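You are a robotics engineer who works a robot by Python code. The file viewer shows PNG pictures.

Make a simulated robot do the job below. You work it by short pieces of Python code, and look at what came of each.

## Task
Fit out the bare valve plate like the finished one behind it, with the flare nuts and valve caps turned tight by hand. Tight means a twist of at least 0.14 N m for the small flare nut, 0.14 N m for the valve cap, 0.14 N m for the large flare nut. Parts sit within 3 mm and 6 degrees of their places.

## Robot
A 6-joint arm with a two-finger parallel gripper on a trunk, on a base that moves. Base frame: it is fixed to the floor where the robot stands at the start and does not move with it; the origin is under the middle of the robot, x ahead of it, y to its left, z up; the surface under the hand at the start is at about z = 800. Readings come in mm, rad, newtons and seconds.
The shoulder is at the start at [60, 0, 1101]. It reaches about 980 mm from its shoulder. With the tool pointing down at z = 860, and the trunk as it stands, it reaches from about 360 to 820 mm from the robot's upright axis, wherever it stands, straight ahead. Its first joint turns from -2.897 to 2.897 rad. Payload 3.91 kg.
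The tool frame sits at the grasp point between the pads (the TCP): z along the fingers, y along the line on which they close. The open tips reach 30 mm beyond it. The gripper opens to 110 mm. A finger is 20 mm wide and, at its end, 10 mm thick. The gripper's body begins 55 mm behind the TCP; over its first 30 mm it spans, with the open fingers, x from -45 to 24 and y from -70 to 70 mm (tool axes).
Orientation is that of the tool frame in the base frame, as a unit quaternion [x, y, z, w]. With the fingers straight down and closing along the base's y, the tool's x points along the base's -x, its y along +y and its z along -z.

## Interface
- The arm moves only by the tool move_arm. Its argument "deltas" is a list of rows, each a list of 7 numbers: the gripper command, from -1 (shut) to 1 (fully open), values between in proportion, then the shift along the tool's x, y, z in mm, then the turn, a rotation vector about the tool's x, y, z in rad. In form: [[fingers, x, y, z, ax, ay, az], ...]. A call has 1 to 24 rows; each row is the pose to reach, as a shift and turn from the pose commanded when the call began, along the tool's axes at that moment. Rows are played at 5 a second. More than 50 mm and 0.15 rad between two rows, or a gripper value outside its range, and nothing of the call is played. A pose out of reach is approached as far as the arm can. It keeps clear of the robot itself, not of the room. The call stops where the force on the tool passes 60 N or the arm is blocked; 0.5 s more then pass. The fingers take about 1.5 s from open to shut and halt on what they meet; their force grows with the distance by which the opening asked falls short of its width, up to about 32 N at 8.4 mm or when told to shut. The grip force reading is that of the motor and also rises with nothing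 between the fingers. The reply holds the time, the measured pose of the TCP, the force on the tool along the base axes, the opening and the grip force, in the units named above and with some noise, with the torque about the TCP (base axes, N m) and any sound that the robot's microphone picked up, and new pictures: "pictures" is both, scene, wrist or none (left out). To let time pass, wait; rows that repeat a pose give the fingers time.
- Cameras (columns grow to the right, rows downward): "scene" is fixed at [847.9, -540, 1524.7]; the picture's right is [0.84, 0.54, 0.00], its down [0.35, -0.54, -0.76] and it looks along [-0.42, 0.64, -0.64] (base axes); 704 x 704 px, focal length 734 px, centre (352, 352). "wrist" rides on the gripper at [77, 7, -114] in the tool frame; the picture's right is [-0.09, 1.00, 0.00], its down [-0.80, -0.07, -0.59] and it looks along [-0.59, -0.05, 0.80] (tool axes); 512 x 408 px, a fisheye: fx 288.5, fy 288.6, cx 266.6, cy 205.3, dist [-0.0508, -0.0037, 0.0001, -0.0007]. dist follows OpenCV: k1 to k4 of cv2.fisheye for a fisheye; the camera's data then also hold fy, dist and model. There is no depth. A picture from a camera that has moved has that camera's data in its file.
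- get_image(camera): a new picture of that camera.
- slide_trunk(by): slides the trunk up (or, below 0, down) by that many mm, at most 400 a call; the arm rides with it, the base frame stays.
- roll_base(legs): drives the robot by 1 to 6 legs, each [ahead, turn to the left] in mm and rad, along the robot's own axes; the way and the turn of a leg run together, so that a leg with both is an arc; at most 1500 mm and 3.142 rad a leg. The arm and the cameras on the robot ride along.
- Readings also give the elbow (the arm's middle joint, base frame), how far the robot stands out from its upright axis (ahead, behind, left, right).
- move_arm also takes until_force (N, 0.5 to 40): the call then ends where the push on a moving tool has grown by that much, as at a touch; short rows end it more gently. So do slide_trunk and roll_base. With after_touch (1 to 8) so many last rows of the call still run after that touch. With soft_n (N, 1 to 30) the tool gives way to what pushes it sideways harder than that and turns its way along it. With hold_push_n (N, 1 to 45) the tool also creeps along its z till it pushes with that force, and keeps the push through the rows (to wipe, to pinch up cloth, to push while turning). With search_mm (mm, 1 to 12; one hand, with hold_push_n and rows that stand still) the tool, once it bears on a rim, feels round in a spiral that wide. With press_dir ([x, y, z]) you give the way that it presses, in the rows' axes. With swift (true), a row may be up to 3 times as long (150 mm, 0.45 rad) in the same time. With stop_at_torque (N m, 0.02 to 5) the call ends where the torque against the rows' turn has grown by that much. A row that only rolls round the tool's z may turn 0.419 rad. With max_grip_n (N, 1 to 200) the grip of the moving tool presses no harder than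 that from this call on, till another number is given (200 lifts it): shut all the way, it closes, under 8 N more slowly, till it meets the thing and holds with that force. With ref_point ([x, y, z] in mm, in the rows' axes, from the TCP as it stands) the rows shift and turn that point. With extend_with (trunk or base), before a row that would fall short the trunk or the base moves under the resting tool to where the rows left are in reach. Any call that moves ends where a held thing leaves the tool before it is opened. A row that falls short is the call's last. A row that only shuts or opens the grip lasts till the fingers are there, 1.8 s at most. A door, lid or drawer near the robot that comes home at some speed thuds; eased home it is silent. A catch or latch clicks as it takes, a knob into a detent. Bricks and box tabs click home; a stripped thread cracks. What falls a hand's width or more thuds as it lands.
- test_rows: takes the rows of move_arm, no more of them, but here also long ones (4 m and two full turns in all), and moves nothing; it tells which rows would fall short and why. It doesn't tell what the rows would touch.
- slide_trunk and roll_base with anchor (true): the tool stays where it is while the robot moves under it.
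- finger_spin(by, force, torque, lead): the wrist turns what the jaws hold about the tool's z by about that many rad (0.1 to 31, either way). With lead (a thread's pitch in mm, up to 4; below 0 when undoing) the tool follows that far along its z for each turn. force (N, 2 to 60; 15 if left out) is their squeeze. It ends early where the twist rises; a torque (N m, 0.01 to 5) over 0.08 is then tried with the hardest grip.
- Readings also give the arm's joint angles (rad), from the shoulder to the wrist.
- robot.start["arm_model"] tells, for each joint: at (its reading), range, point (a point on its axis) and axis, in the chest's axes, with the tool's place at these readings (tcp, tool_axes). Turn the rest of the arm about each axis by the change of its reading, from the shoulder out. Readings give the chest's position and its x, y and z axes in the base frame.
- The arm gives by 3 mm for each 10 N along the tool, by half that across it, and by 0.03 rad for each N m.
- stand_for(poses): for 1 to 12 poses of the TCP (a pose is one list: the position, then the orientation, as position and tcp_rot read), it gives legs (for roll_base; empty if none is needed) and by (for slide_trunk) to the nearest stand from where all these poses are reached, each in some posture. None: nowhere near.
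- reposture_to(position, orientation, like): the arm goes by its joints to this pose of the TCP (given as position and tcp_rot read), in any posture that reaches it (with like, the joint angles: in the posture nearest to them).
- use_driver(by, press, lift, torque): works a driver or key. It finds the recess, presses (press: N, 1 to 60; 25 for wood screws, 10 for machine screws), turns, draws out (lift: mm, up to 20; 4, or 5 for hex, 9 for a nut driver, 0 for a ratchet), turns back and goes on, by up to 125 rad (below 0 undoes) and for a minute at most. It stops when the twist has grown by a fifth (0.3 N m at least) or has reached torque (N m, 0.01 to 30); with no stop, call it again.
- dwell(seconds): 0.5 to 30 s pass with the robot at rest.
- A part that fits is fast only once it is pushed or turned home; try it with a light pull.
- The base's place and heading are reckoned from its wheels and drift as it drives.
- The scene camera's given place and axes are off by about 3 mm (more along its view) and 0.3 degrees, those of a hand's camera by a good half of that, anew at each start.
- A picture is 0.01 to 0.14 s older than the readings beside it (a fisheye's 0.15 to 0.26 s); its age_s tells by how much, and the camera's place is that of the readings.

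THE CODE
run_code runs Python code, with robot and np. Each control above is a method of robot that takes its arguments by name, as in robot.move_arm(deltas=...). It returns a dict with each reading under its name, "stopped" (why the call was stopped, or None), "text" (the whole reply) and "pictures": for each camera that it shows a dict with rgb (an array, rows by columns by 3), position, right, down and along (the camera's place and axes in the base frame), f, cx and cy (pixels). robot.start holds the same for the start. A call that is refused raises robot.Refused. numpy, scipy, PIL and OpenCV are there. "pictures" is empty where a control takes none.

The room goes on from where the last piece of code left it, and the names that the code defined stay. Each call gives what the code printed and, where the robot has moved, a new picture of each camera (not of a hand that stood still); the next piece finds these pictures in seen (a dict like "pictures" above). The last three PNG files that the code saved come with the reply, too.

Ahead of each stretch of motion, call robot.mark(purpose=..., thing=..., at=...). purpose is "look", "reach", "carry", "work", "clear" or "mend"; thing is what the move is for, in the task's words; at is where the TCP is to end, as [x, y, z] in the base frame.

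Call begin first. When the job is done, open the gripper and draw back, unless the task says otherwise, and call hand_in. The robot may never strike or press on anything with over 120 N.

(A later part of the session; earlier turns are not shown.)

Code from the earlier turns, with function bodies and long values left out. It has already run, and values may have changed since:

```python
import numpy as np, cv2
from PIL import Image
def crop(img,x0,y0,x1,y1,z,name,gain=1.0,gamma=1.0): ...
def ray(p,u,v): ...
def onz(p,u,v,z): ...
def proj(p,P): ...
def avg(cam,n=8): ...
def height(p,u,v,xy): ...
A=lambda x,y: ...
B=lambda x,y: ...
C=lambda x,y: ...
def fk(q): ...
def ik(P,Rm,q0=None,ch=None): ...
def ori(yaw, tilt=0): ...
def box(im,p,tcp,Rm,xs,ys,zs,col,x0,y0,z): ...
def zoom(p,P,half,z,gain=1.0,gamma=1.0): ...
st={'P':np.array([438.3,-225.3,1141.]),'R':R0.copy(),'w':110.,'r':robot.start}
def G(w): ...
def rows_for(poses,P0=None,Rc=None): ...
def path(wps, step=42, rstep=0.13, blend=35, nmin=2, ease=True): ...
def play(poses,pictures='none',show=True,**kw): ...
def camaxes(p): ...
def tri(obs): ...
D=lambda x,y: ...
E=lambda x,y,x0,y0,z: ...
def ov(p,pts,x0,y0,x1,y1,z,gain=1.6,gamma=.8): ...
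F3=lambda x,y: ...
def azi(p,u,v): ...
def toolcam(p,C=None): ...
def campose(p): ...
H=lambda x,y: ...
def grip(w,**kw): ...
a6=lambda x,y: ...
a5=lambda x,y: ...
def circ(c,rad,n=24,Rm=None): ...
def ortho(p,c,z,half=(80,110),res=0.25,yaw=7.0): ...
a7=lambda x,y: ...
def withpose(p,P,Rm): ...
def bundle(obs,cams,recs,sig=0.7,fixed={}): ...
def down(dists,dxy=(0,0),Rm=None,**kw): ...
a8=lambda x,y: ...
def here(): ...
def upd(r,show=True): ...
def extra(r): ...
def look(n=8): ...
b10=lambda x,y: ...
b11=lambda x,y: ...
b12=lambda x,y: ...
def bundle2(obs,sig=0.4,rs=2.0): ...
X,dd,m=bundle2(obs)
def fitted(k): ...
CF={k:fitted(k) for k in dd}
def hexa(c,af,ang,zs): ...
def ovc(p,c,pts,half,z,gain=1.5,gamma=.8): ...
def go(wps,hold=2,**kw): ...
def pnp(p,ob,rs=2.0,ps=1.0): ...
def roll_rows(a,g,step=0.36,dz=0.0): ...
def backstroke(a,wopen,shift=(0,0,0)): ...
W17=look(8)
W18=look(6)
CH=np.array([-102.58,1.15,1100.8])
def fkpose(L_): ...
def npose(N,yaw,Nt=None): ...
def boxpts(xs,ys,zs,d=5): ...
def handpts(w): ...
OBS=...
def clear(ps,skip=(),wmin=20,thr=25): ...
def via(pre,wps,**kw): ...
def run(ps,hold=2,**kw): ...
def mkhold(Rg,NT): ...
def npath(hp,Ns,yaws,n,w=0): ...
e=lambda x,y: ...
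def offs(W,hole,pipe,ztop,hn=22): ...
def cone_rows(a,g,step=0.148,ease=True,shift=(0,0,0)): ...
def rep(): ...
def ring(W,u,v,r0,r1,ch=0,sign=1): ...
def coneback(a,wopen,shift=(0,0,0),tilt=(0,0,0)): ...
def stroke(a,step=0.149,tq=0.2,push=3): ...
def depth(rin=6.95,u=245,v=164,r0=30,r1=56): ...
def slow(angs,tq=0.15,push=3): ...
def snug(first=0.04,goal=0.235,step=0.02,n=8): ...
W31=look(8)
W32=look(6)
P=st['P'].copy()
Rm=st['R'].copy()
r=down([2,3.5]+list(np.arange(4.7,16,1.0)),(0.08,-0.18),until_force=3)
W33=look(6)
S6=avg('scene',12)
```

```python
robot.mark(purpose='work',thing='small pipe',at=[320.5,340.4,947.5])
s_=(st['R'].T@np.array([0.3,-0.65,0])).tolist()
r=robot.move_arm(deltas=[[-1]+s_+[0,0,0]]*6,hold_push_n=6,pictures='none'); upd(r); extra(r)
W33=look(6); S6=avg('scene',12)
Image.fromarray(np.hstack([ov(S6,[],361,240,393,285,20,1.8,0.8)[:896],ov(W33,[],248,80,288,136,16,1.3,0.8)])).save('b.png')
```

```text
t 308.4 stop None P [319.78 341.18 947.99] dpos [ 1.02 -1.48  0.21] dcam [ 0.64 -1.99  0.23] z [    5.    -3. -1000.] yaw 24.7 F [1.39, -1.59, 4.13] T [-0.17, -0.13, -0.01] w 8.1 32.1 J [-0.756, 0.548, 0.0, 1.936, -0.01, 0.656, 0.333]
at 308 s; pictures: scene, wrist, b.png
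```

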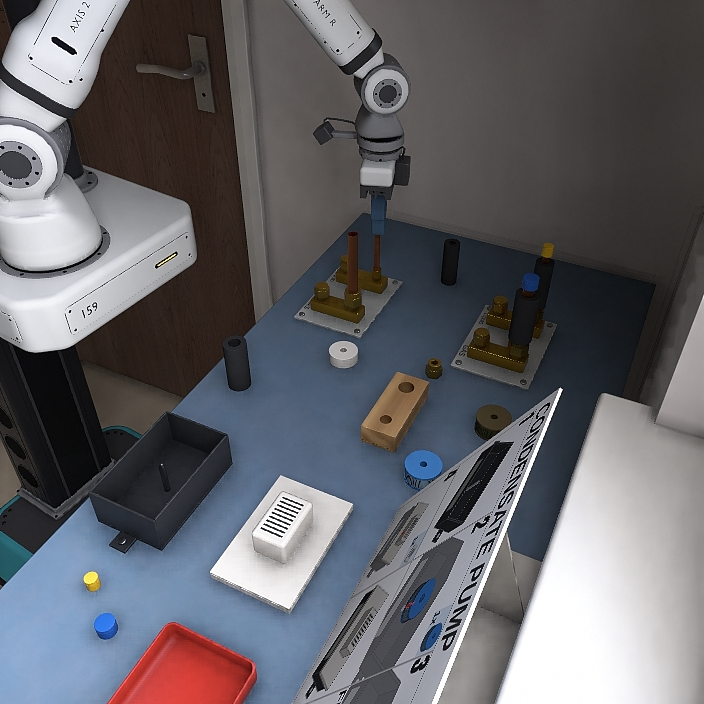

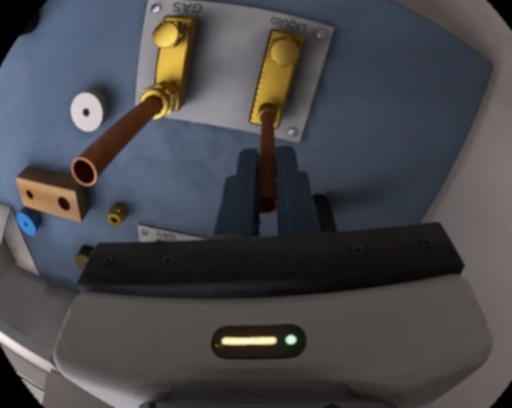

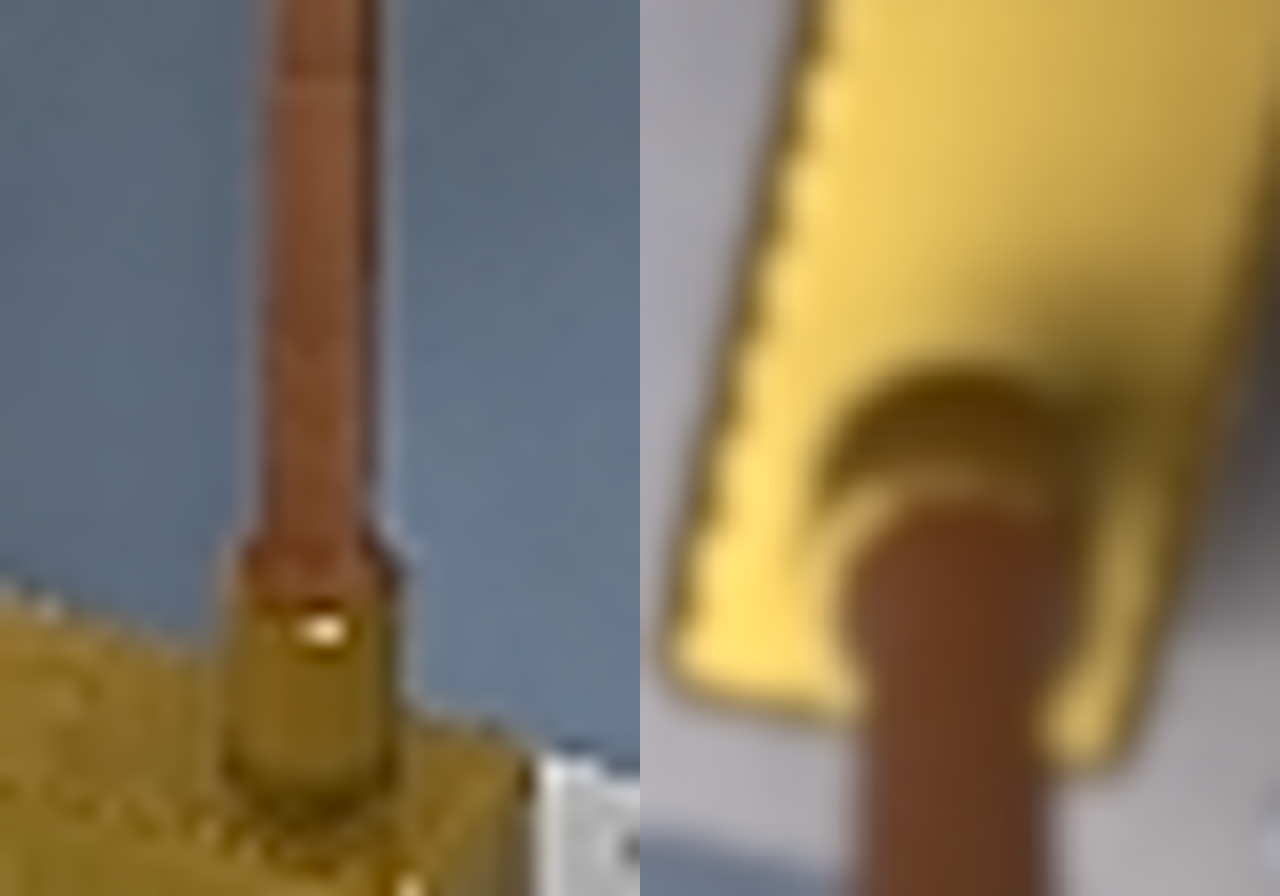

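```python
s_=(st['R'].T@np.array([0.65,-0.8,0])).tolist()
r=robot.move_arm(deltas=[[-1]+s_+[0,0,0]]*5,hold_push_n=6,pictures='none'); upd(r); extra(r)
W33=look(6); S6=avg('scene',12)
Image.fromarray(np.hstack([ov(S6,[],361,240,393,285,20,1.8,0.8)[:896],ov(W33,[],248,80,288,136,16,1.3,0.8)])).save('b.png')
```

```text
t 309.6 stop None P [320.23 340.25 946.99] dpos [ 0.87 -0.95  1.21] dcam [-0.28 -1.14  2.57] z [    1.    -1. -1000.] yaw 24.7 F [0.33, -0.68, 5.67] T [0.0, 0.01, 0.01] w 8.1 31.7 J [-0.752, 0.55, 0.0, 1.936, -0.002, 0.656, 0.323]
at 310 s; pictures: scene, wrist, b.png
```

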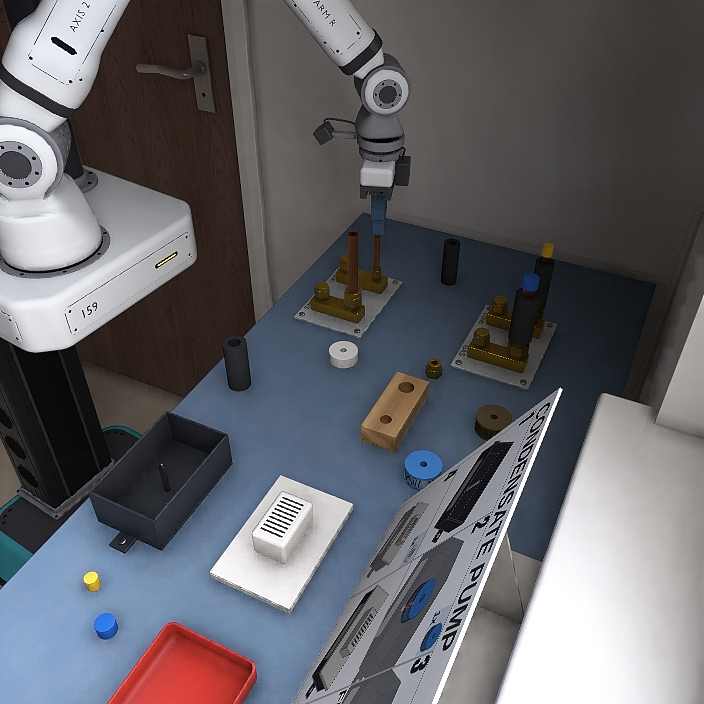

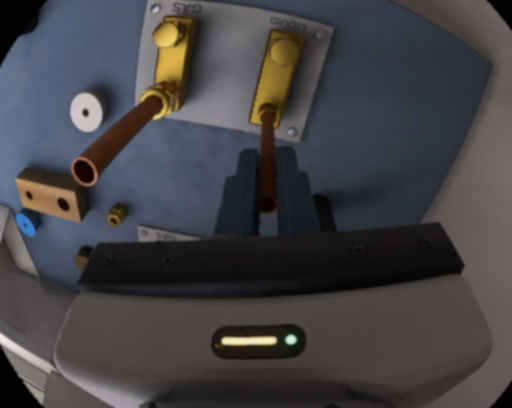

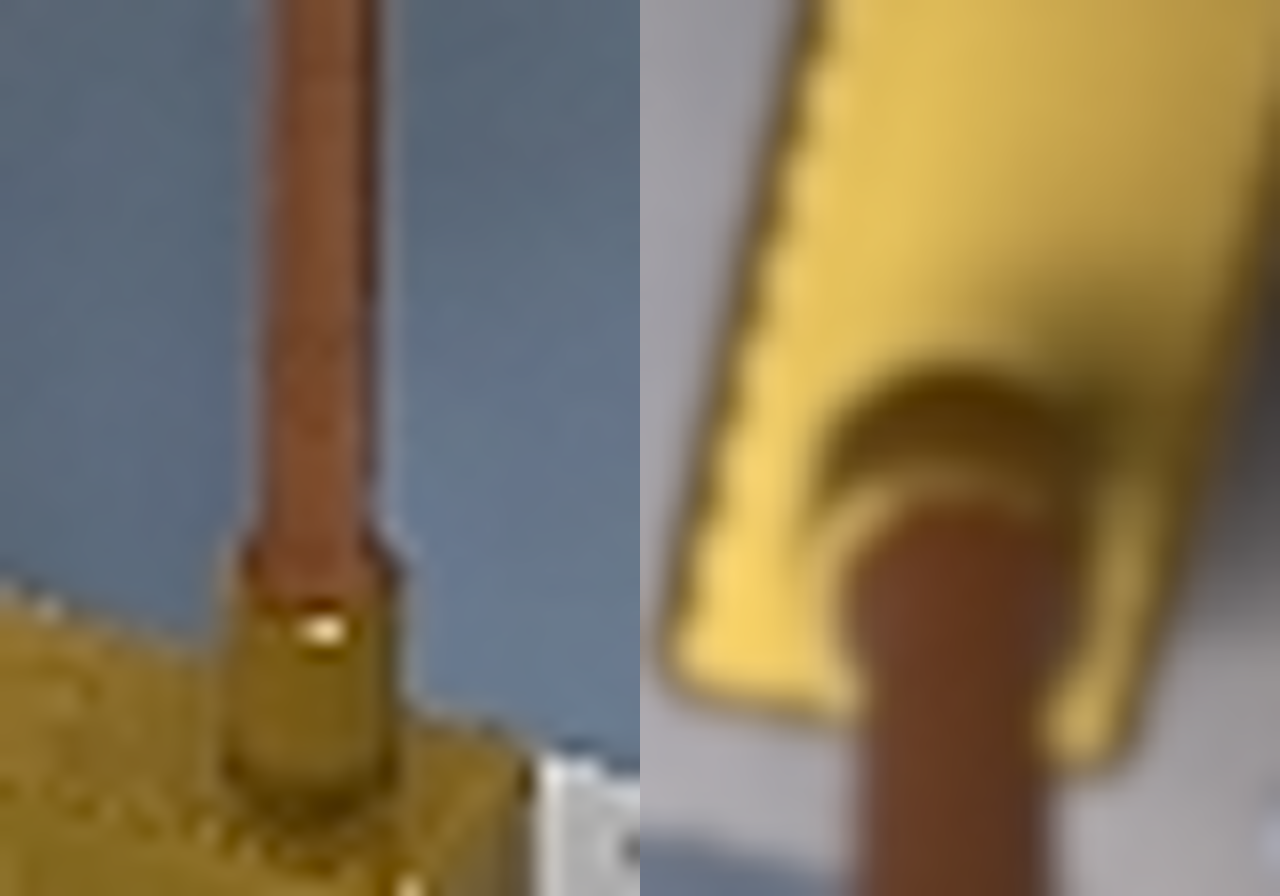

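```python
robot.mark(purpose='clear',thing='small pipe',at=[320.2,340.3,1015])
r=robot.move_arm(deltas=[[-1,0,0,-1.3,0,0,0],[G(7),0,0,-1.3,0,0,0],[G(20),0,0,-1.3,0,0,0],[G(20),0,0,-1.3,0,0,0],[G(20),0,0,-1.3,0,0,0]],pictures='none'); st['w']=20; upd(r); extra(r)
W34=look(6)
Image.fromarray(ov(W34,[],215,90,325,230,7,1.5,0.8)).save('a.png')
c=np.array([501.3,205.2,800.])
ims=[ovc(p,c+[0,0,10],[],22,11,1.6) for p in (W17,W18,W31,W32)]
Image.fromarray(np.vstack([np.hstack(ims[:2]),np.hstack(ims[2:])])).save('b.png')
```

```text
t 310.9 stop None P [320.45 340.46 946.  ] dpos [ 1.45 -1.66  0.  ] dcam [ 1.11 -1.21  0.53] z [    1.    -0. -1000.] yaw 24.7 F [0.13, 0.03, 0.56] T [0.0, -0.01, 0.0] w 19.8 0.1 J [-0.752, 0.552, 0.0, 1.936, -0.002, 0.653, 0.323]

crop 322 106 11
crop 332 130 11
crop 387 59 11
crop 414 71 11
at 311 s; pictures: scene, wrist, a.png, b.png
```

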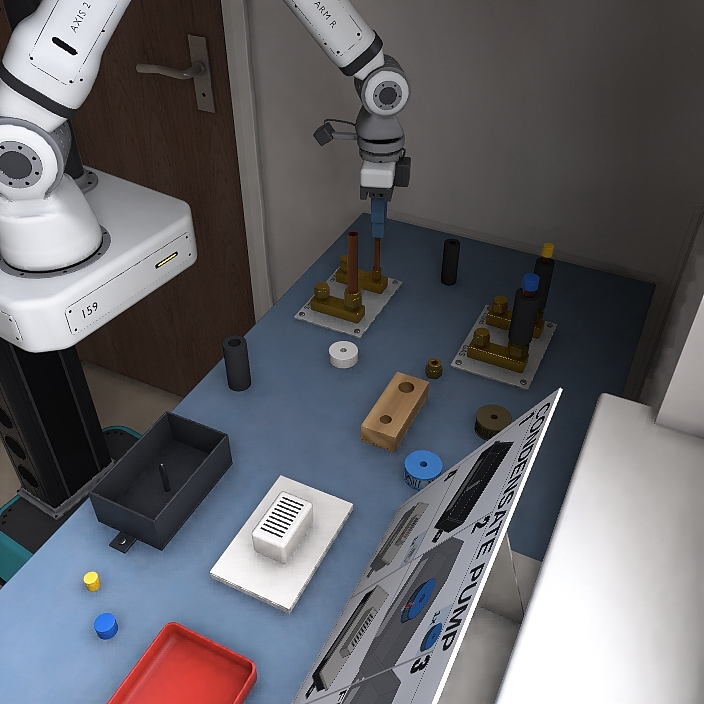

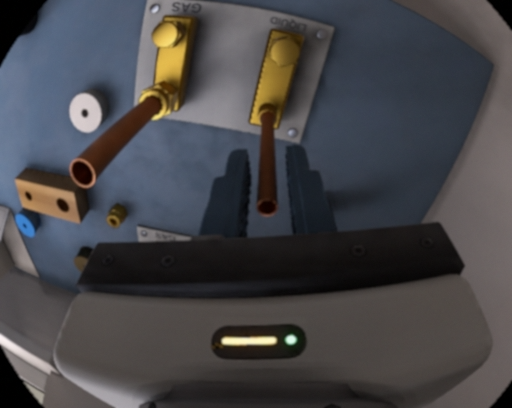

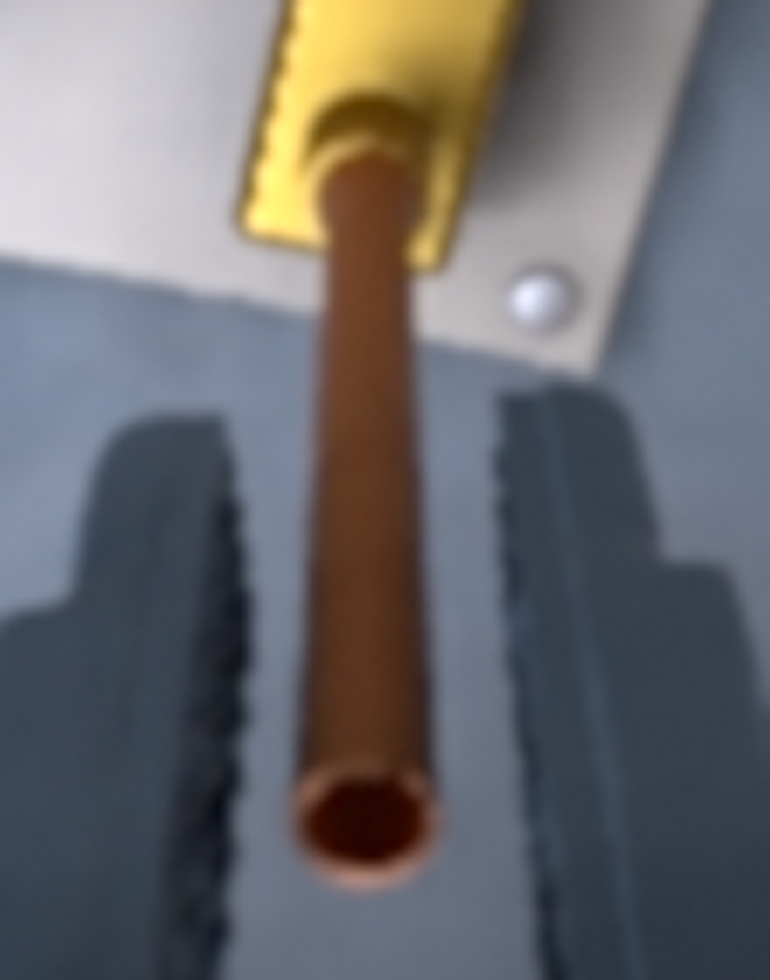

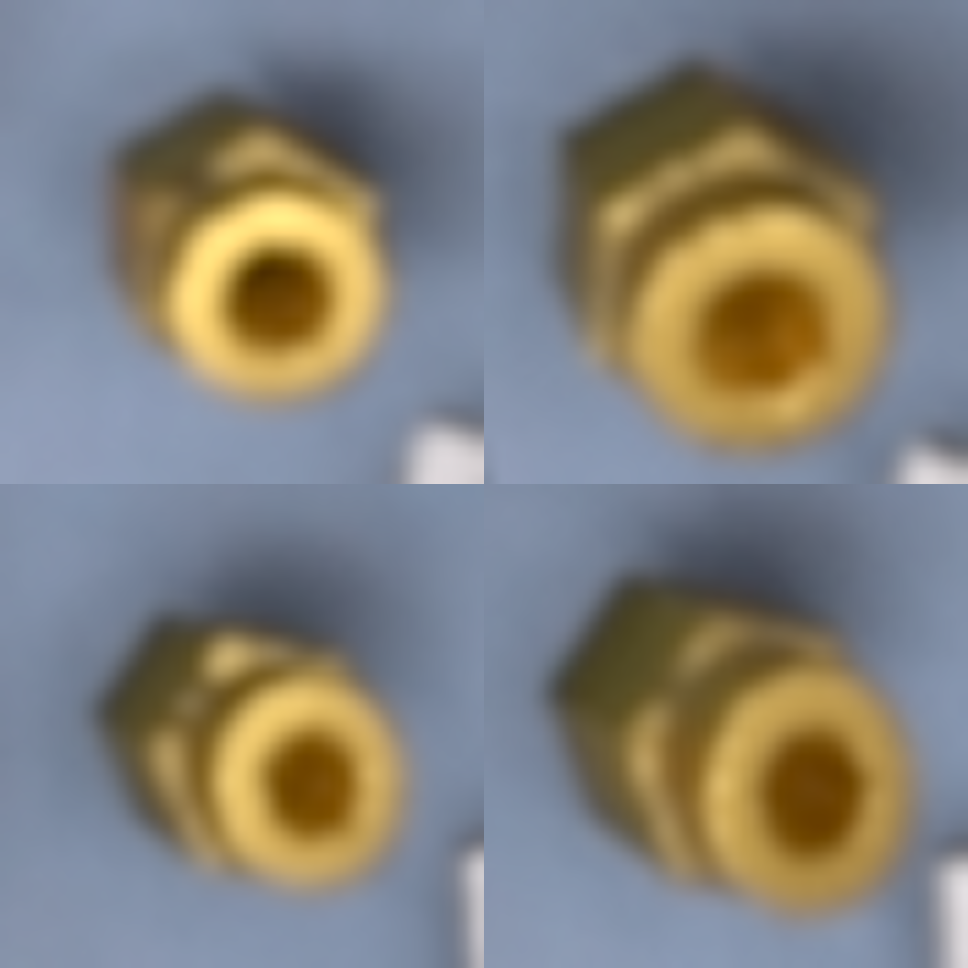

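```python
o=[(W17,*E(277,298,322,106,11)),(W18,*E(760-484,333,332,130,11)),(W31,*E(311,783-484,387,59,11)),(W32,*E(812-484,790-484,414,71,11)),(CF['W5'],*a5(387,774))]
cn,e_=tri(o); print(cn,e_)
for W,x0,y0,qs in ((W18,332,130,((698-484,58),(558-484,135))),(W32,414,71,((630-484,572-484),(546-484,692-484))),(W31,387,59,((165,612-484),(93,712-484)))):
    v=[onz(W,*E(*q,x0,y0,11),799) for q in qs]; d=v[0]-v[1]; print(v,np.linalg.norm(d),np.degrees(np.arctan2(d[1],d[0]))%60,[np.degrees(np.arctan2(*(a-cn)[1::-1]))%60 for a in v])
OBS.pop('pipeS'); OBS['pipeS']=(319.4,339.6,4.8,961); OBS.pop('portL'); OBS['nutL']=(330.6,250,15.6,858); OBS.pop('nutS')
for k in ('wood','wood2'): OBS.pop(k)
for i,(x,y) in enumerate(((494.5,150),(497,130),(501,95),(505,60))): OBS['wood%d'%i]=(x,y,30,830)
print('brown',onz(W32,383,216,820))
OBS['brown']=(600,150,25,822)
NS=np.array([-7.6,0,33.6])
for y in range(-96,160,60):
    print(y,end=' '); clear([(*npose([cn[0],cn[1],800],y,NS),36)])
```

```text
[502.13 205.1  822.52] [[-0.5, 0.3], [0.8, -0.5], [-0.1, -0.8], [-0.2, 0.2], [0.2, 0.5]]
[array([491.41, 201.41, 799.  ]), array([501.02, 193.05, 799.  ])] 12.735636000526748 18.96734167937484 [np.float64(18.982488702242847), np.float64(24.712469619142297)]
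[array([490.87, 202.62, 799.  ]), array([500.55, 193.98, 799.  ])] 12.974642915977869 18.243521494006444 [np.float64(12.40223030924085), np.float64(21.875912668337648)]
[array([491.56, 202.49, 799.  ]), array([500.92, 193.72, 799.  ])] 12.828472656263223 16.859507775188206 [np.float64(13.865353859635064), np.float64(23.93126490537736)]
brown [612.71 148.68 820.  ]
-96 {('wood0', 'finger'): (7.1, 0), ('wood1', 'finger'): (22.8, 0), ('table', 'finger'): (1.9, 0)}
-36 {('wood0', 'finger'): (0.0, 0), ('wood1', 'finger'): (5.0, 0), ('table', 'finger'): (1.9, 0)}
24 {('finCapG', 'finger'): (21.9, 0), ('wood0', 'finger'): (0.0, 0), ('wood1', 'finger'): (14.3, 0), ('table', 'finger'): (1.9, 0), ('finL', 'body'): (1.2, 0), ('finCapG', 'body'): (17.2, 0), ('finL', 'wrist'): (0.0, 0)}
84 {('wood0', 'finger'): (15.1, 0), ('table', 'finger'): (1.9, 0), ('finL', 'body'): (12.8, 0), ('finCapG', 'body'): (8.0, 0), ('finL', 'wrist'): (17.6, 0)}
144 {('wood0', 'finger'): (0.0, 0), ('wood1', 'finger'): (14.5, 0), ('table', 'finger'): (1.9, 0)}
at 311 s; pictures: none, as the robot has not moved
```

```python
e=lambda x,y:E(x,y,120,40,4)
wc=[onz(W17,*e(*q),828.5) for q in ((202,132),(746,187),(703,390))]; print(wc)
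for i in range(4): OBS.pop('wood%d'%i)
a,b,c_=wc; k=0
for s in np.linspace(0.04,0.96,12):
    for t in np.linspace(0.1,0.9,5):
        p=a+s*(b-a)+t*(c_-b); OBS['w%d'%k]=(p[0],p[1],6,830); k+=1
OBS['brown']=(612,149,25,822)
def clear(ps,skip=(),wmin=20,thr=25):
    best={}
    for i,(P,Rm,w) in enumerate(ps):
        for n,pts in handpts(max(w,wmin)).items():
            Q=P+pts@Rm.T; ds={}
            for k,(x,y,r_,t) in OBS.items():
                if (k,n) in skip or k in skip: continue
                kk='wood' if k[0]=='w' and k[1].isdigit() else k
                ds[kk]=min(ds.get(kk,1e9),np.hypot(np.maximum(np.hypot(Q[:,0]-x,Q[:,1]-y)-r_,0),np.maximum(Q[:,2]-t,0)).min())
            ds['wall']=(-(Q[:,:2]-[750,652])@np.array([-np.sin(.117),np.cos(.117)])).min(); ds['table']=Q[:,2].min()-800
            for k,d in ds.items():
                if d<best.get((k,n),(1e9,))[0]: best[(k,n)]=(round(float(d),1),i)
    print({k:v for k,v in best.items() if v[0]<thr})
for y in (-102,138): clear([(*npose([cn[0],cn[1],800],y,NS),34)],thr=40)
P=st['P'].copy(); Pn,Rn=npose([cn[0],cn[1],845],138,NS)
ps=via([(P+[0,0,d],st['R'],w_) for d,w_ in ((12,26),(38,32),(68,36))],[([420,285,1015],ori(75,14),36),(Pn+[-5,5,60],ori(130,28),36),(Pn,Rn,36)],blend=22,rstep=0.14)
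print(len(ps)); clear(ps,thr=40); print(robot.test_rows(deltas=rows_for(ps+[(*npose([cn[0],cn[1],800],138,NS),36)]))['text'])
q=np.array(st['r']['joint angles'])
for p_ in ps[::2]+[ps[-1]]: q,e_=ik(p_[0],p_[1],q,CH); print(q,round(e_,2))
```

```text
[array([482.69,  32.47, 828.5 ]), array([468.8 , 152.23, 828.5 ]), array([518.6 , 157.58, 828.5 ])]
{('wood', 'finger'): (19.1, 0), ('table', 'finger'): (1.9, 0), ('wood', 'body'): (28.0, 0)}
{('finCapG', 'finger'): (35.4, 0), ('wood', 'finger'): (19.9, 0), ('table', 'finger'): (1.9, 0), ('finCapG', 'body'): (35.2, 0), ('pipeL', 'wrist'): (35.5, 0)}
20
{('finCapG', 'finger'): (37.8, 19), ('pipeS', 'finger'): (7.9, 0), ('wood', 'finger'): (33.0, 19)}
every row is in reach
[-0.75  0.53  0.    1.93 -0.    0.68  0.32] 0.0
[-0.75  0.44  0.    1.9  -0.    0.81  0.32] 0.0
[-0.71  0.48  0.    1.83 -0.02  0.89  0.09] 0.0
[-0.66  0.53  0.    1.74 -0.07  0.99 -0.19] 0.0
[-0.63  0.58  0.    1.65 -0.13  1.08 -0.45] 0.0
[-0.61  0.63  0.    1.61 -0.22  1.1  -0.68] 0.0
[-0.6   0.66  0.    1.64 -0.36  1.02 -0.85] 0.0
[-0.58  0.68  0.    1.68 -0.51  0.92 -1.  ] 0.0
[-0.56  0.7   0.    1.73 -0.68  0.8  -1.12] 0.0
[-0.55  0.78  0.    1.78 -0.91  0.65 -1.07] 0.0
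[-0.54  0.8   0.    1.79 -0.97  0.62 -1.03] 0.0
at 311 s; pictures: scene, wrist
```

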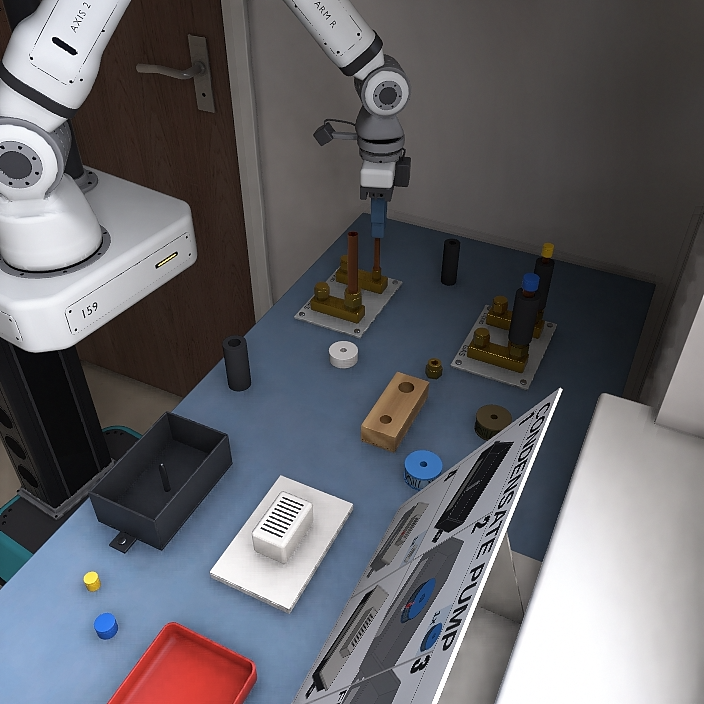

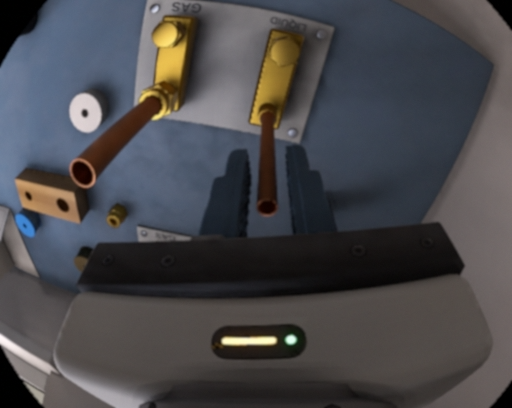

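```python
robot.mark(purpose='reach',thing='small flare nut',at=npose([cn[0],cn[1],800],138,NS)[0].tolist())
r=run(ps); print('N',st['P']+st['R']@NS)
W35=look(8)
c=np.array([cn[0],cn[1],800])
Image.fromarray(ovc(W35,c+[0,0,12],np.vstack([hexa(c,22,18,(800,813)),circ(c+[0,0,22.5],5.2,12)]),40,11,1.2)).save('a.png')
```

```text
t 315.5 stop None P [493.57 212.77 878.42] dpos [-0.47 -0.97  0.58] dcam [-0.29 -2.74  1.13] z [ 370. -332. -867.] yaw 138.3 F [0.25, 0.08, -0.18] T [-0.01, 0.01, 0.0] w 36.5 0.0 J [-0.546, 0.801, 0.0, 1.792, -0.965, 0.618, -1.044]
N [501.08 205.97 845.5 ]
crop 230 129 11
at 315 s; pictures: scene, wrist, a.png
```

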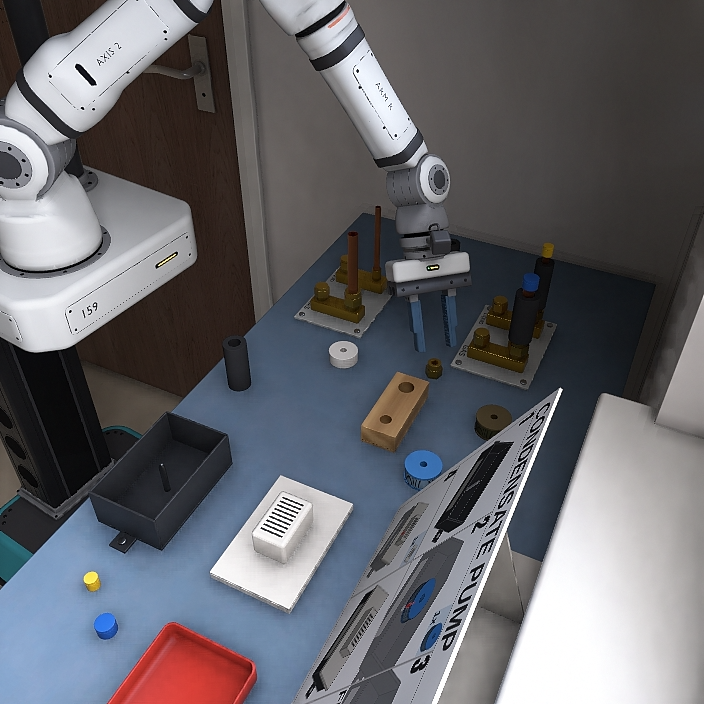

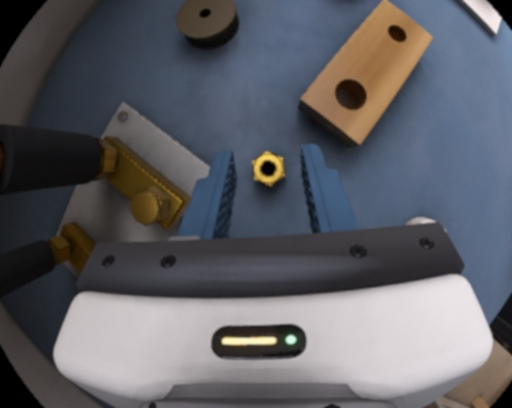

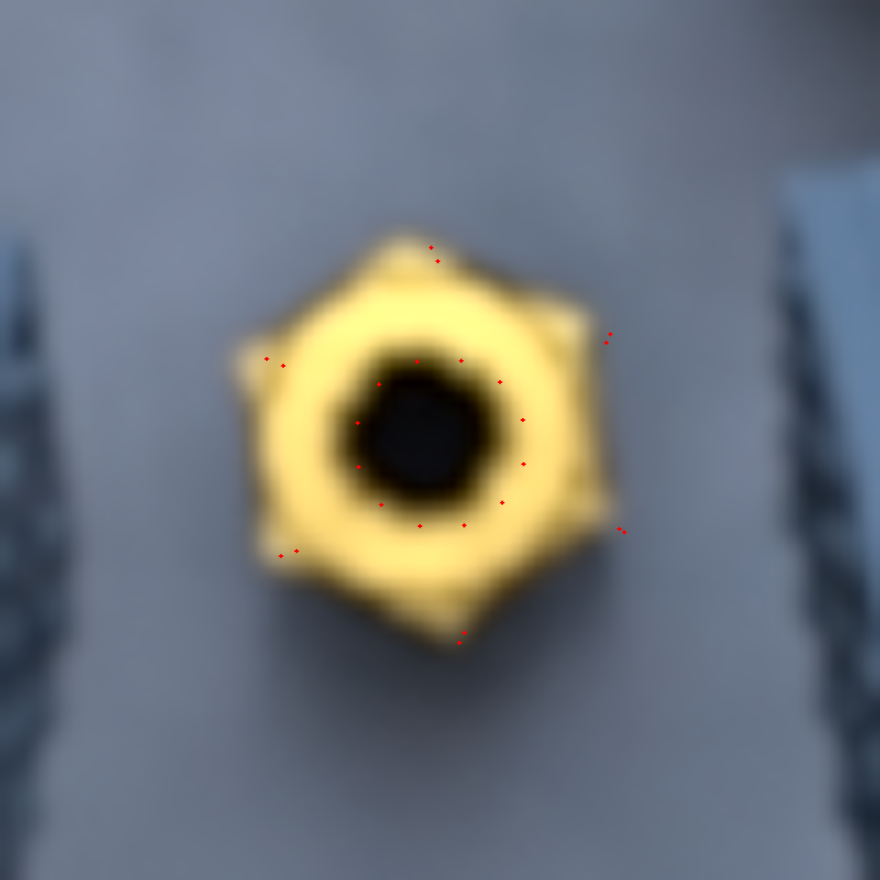

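```python
c=onz(W35,*E(420,433,230,129,11),822.5); print(c)
r=run(path([(*npose([c[0],c[1],815],140,NS),35),(*npose([c[0],c[1],800.3],140,NS),33)],step=16,blend=5),hold=2)
print('N',st['P']+st['R']@NS)
W36=look(6); cc=np.array([c[0],c[1],800])
Image.fromarray(ovc(W36,cc+[0,0,12],np.vstack([hexa(cc,22,20,(800,813)),circ(cc+[0,0,22.5],5.2,12)]),45,10,1.2)).save('a.png')
```

```text
[503.43 205.51 822.5 ]
t 316.9 stop None P [496.36 211.3  833.25] dpos [ 0.74 -0.2   0.55] dcam [ 1.65 -1.87  1.04] z [ 384. -318. -867.] yaw 139.9 F [0.14, 0.49, -0.5] T [-0.01, 0.01, 0.05] w 33.3 0.0 J [-0.539, 0.89, 0.0, 1.78, -1.089, 0.559, -0.93]
N [504.24 204.88 800.33]
crop 223 128 10
at 317 s; pictures: scene, wrist, a.png
```

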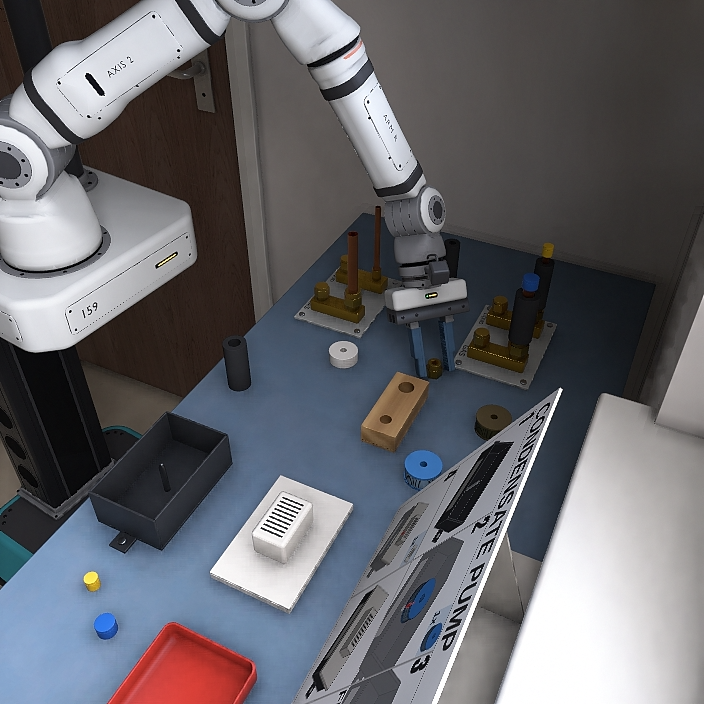

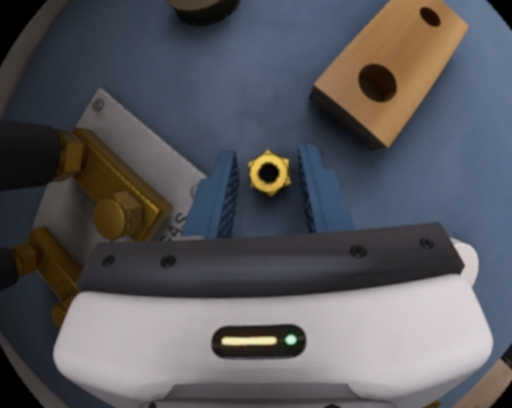

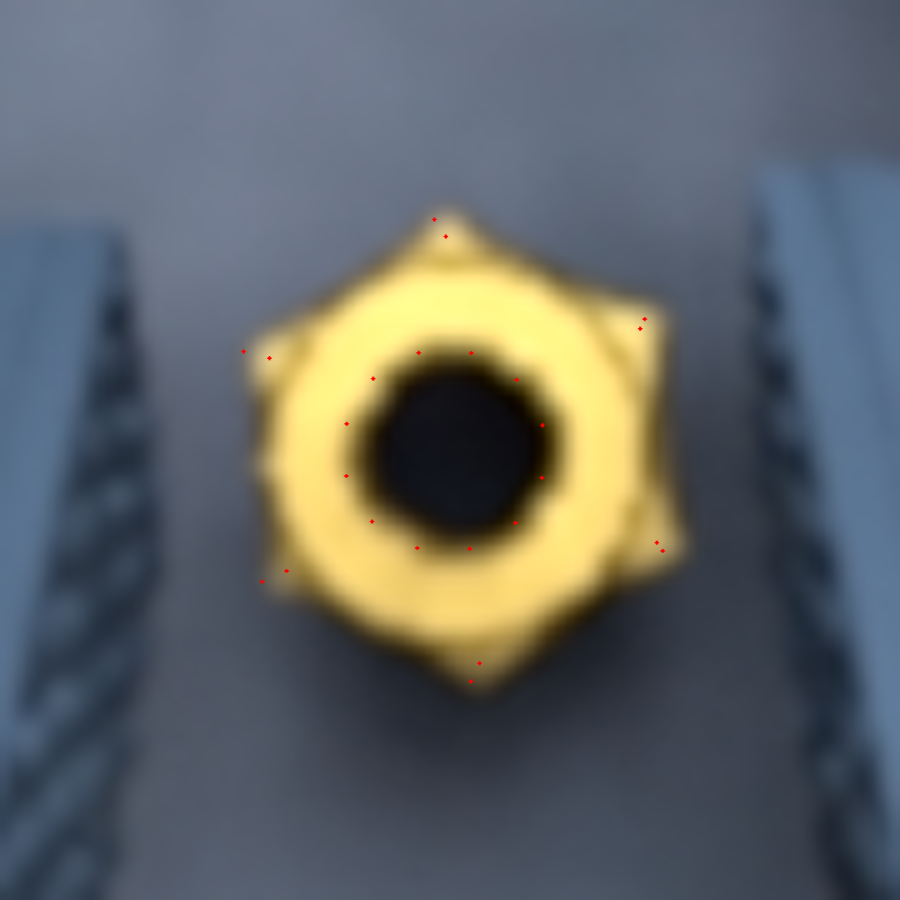

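```python
r=grip(0)
W37=look(8); Rg=st['R'].copy(); Pg=st['P'].copy()
x,e_=ring(W37,268.5,172.5,6,15); print(x,e_)
top=onz(W37,x[0],x[1],822.5); uT=Rg.T@np.array([0,0,1.]); topT=Rg.T@(top-Pg); NT=topT-22.5*uT; print(top,topT,NT,uT)
hp=mkhold(Rg,NT)
for y in (180,170,120,0,-10,-20):
    print(y,end=' '); clear([(*hp([319.4,339.6,835],y),34)],wmin=34,thr=30)
N0=st['P']+st['R']@NT
ps=npath(hp,[N0,[496,212,890],[450,270,975],[380,325,1000],[328,339,992],[319.6,339.8,977]],[140,142,148,158,168,172],16)
clear(ps,wmin=22,thr=40); print(robot.test_rows(deltas=rows_for(ps))['text'])
print([round(np.linalg.norm(a[0]-b[0])) for a,b in zip(ps,ps[1:])])
q=np.array(st['r']['joint angles'])
for p_ in ps[::3]+[hp([319.4,339.6,z],172) for z in (940,900,870,835)]+[hp([319.4,339.6,835],y) for y in range(160,-10,-20)]: q,e_=ik(p_[0],p_[1],q,CH); print(q,round(e_,2))
```

```text
t 317.7 stop None P [496.79 211.91 832.46] dpos [ 0.61 -0.91  1.04] dcam [ 1.53 -2.47  1.53] z [ 384. -316. -867.] yaw 140.0 F [-0.22, 0.11, -0.03] T [-0.02, -0.02, -0.04] w 21.3 32.6 J [-0.539, 0.892, 0.0, 1.778, -1.089, 0.557, -0.932]
[266.83 172.91  10.53] 0.17360786033951037
[503.75 206.29 822.5 ] [ 2.81 -0.11 13.09] [-8.38  0.02 32.61] [ 0.5  -0.01 -0.87]
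180 {('capL', 'finger'): (28.3, 0), ('pipeS', 'finger'): (12.0, 0), ('pipeS', 'body'): (10.7, 0), ('pipeS', 'wrist'): (16.7, 0)}
170 {('capL', 'finger'): (25.2, 0), ('pipeS', 'finger'): (12.0, 0), ('pipeS', 'body'): (10.7, 0), ('pipeS', 'wrist'): (16.7, 0)}
120 {('capL', 'finger'): (8.4, 0), ('pipeS', 'finger'): (12.0, 0), ('pipeS', 'body'): (10.7, 0), ('pipeS', 'wrist'): (16.7, 0)}
0 {('capL', 'finger'): (29.3, 0), ('pipeS', 'finger'): (12.0, 0), ('pipeL', 'body'): (24.5, 0), ('pipeS', 'body'): (10.7, 0), ('pipeS', 'wrist'): (16.7, 0)}
-10 {('capL', 'finger'): (26.0, 0), ('pipeS', 'finger'): (12.0, 0), ('pipeL', 'body'): (20.9, 0), ('pipeS', 'body'): (10.7, 0), ('pipeS', 'wrist'): (16.7, 0)}
-20 {('capL', 'finger'): (22.4, 0), ('pipeS', 'finger'): (12.0, 0), ('pipeL', 'body'): (14.9, 0), ('pipeS', 'body'): (10.7, 0), ('pipeL', 'wrist'): (29.6, 0), ('pipeS', 'wrist'): (16.7, 0)}
{('pipeS', 'finger'): (18.5, 15), ('wood', 'finger'): (23.9, 0), ('table', 'finger'): (15.8, 0), ('pipeL', 'wrist'): (39.9, 0)}
every row is in reach
[27, 32, 32, 42, 43, 34, 36, 31, 24, 22, 15, 6, 6, 4, 2]
[-0.54  0.86  0.    1.79 -1.06  0.57 -0.97] 0.0
[-0.56  0.67  0.    1.84 -0.9   0.64 -1.18] 0.0
[-0.72  0.5   0.    1.87 -0.77  0.74 -1.32] 0.0
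[-0.88  0.41  0.    1.98 -0.79  0.72 -1.33] 0.0
[-0.95  0.36  0.    2.1  -0.87  0.63 -1.31] 0.0
[-0.95  0.37  0.    2.12 -0.92  0.59 -1.28] 0.0
[-0.95  0.45  0.    2.14 -1.04  0.53 -1.14] 0.0
[-0.95  0.54  0.    2.15 -1.2   0.49 -0.96] 0.0
[-0.95  0.61  0.    2.15 -1.32  0.47 -0.82] 0.0
[-0.95  0.69  0.    2.14 -1.47  0.46 -0.65] 0.0
[-0.97  0.71  0.    2.07 -1.21  0.54 -0.71] 0.0
[-0.98  0.76  0.    1.95 -0.88  0.7  -0.7 ] 0.0
[-0.96  0.81  0.    1.82 -0.64  0.86 -0.62] 0.0
[-0.92  0.86  0.    1.7  -0.45  1.   -0.5 ] 0.0
[-0.87  0.9   0.    1.6  -0.29  1.11 -0.34] 0.0
[-0.81  0.93  0.    1.54 -0.13  1.18 -0.16] 0.0
[-0.74  0.93  0.    1.53  0.02  1.2   0.04] 0.0
[-0.68  0.92  0.    1.55  0.17  1.17  0.23] 0.0
[-0.62  0.89  0.    1.62  0.33  1.09  0.4 ] 0.0
at 318 s; pictures: scene, wrist
```

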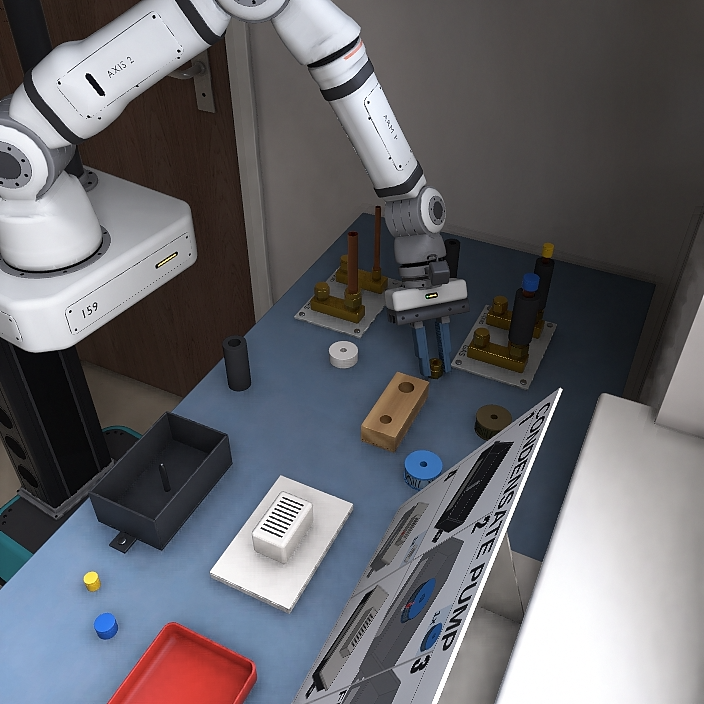

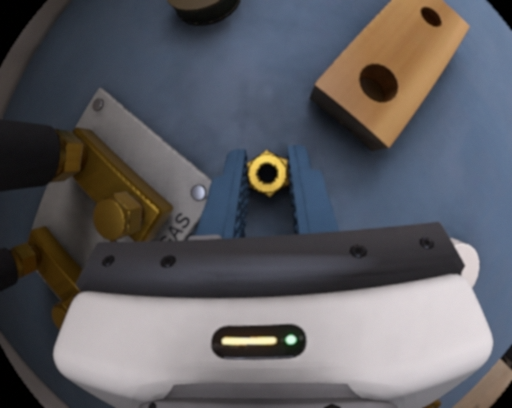

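```python
robot.mark(purpose='carry',thing='small flare nut',at=hp([319.4,339.6,841],172)[0].tolist())
r=run(ps); print('N',st['P']+st['R']@NT,'axis',st['R']@uT*1000)
W38=look(10); S4=avg('scene',12)
Image.fromarray(ov(W38,circ([319.4,339.6,961],4.76,8),237,143,297,203,16,1.0,0.9)).save('a.png')
Image.fromarray(ov(S4,[],348,160,408,235,13,1.8,0.8)).save('b.png')
```

```text
t 321.4 stop None P [ 311.    342.1  1008.12] dpos [ 0.5  -0.4   0.78] dcam [ 1.81 -1.69  2.01] z [ 494.  -70. -867.] yaw 172.0 F [-0.11, -0.03, -0.7] T [-0.01, 0.0, -0.02] w 21.2 32.1 J [-0.953, 0.379, 0.0, 2.117, -0.918, 0.592, -1.283]
N [319.91 340.8  975.68] axis [ -0.58   6.52 999.98]
at 321 s; pictures: scene, wrist, a.png, b.png
```

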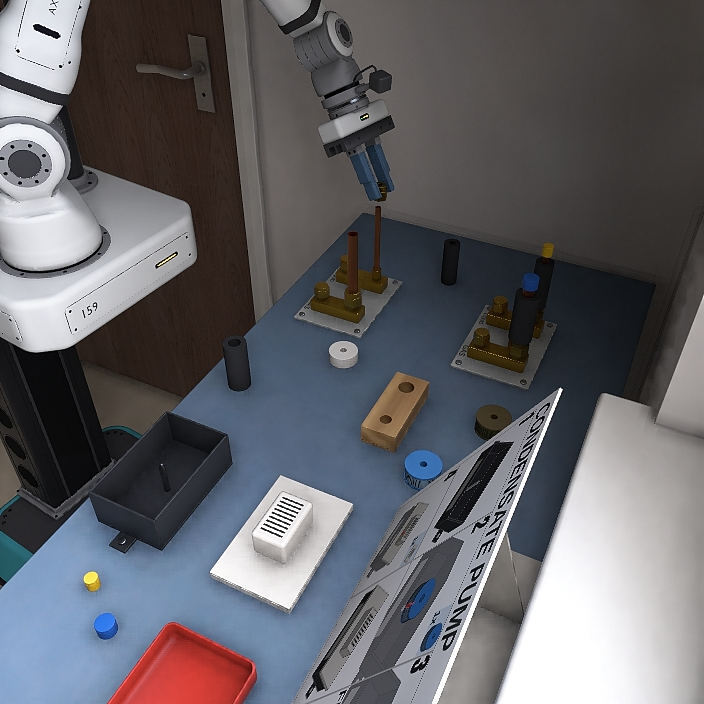

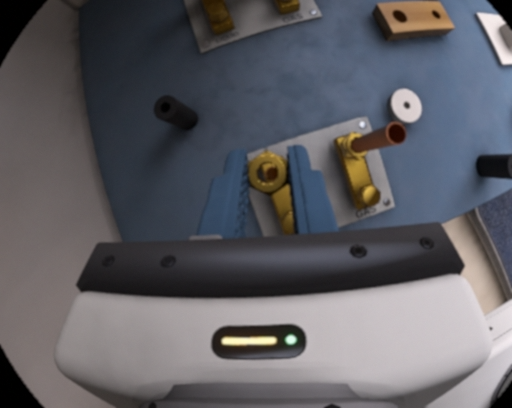

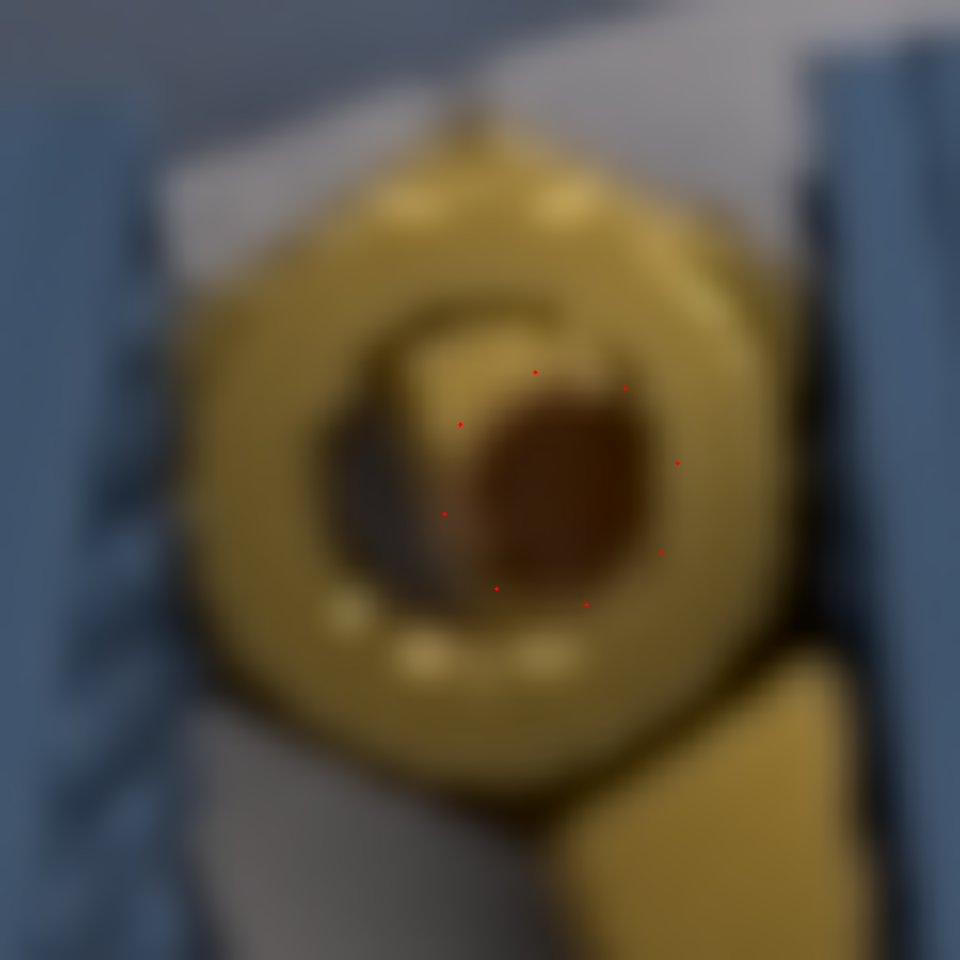

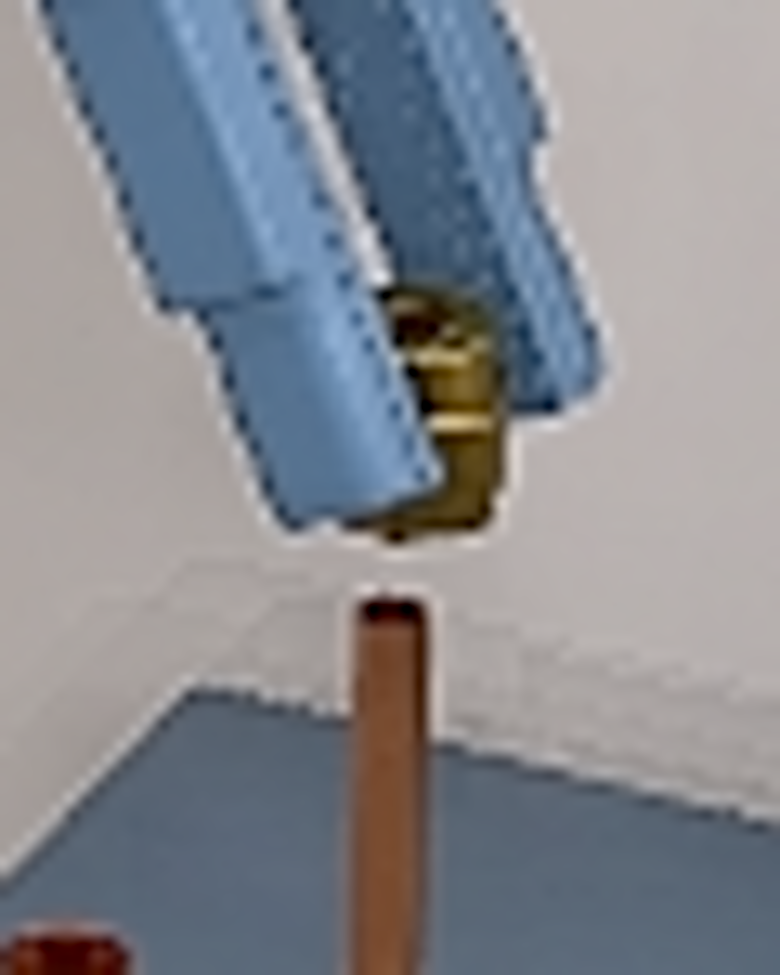

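```python
e=lambda x,y:E(x,y,237,143,16)
sh=offs(W38,e(485,472),e(573,492),961,22.5)
N=st['P']+st['R']@NT
ps=[(*hp(N+[sh[0]*k,sh[1]*k,-d],172),0) for k,d in ((.6,1.5),(1,4),(1,8),(1,10))]
r=run(ps); print('N',st['P']+st['R']@NT,'axis',st['R']@uT*1000)
W39=look(12); S4=avg('scene',12)
Image.fromarray(ov(W39,[],242,148,292,198,19,1.4,0.8)).save('a.png')
Image.fromarray(ov(S4,[],348,160,408,235,13,1.8,0.8)).save('b.png')
```

```text
hole [320.33 340.84 998.18] pipe [319.14 339.15 961.  ] shift [-1.19 -1.69]
t 322.7 stop None P [ 310.84  340.98 1000.52] dpos [ 0.56 -0.98  1.08] dcam [ 2.83 -3.71  1.42] z [ 491.  -61. -869.] yaw 172.0 F [0.01, 0.46, -0.44] T [-0.01, -0.03, -0.02] w 21.2 31.7 J [-0.948, 0.389, 0.0, 2.128, -0.941, 0.567, -1.255]
N [319.63 340.02 968.03] axis [  3.11  -3.78 999.99]
at 323 s; pictures: scene, wrist, a.png, b.png
```

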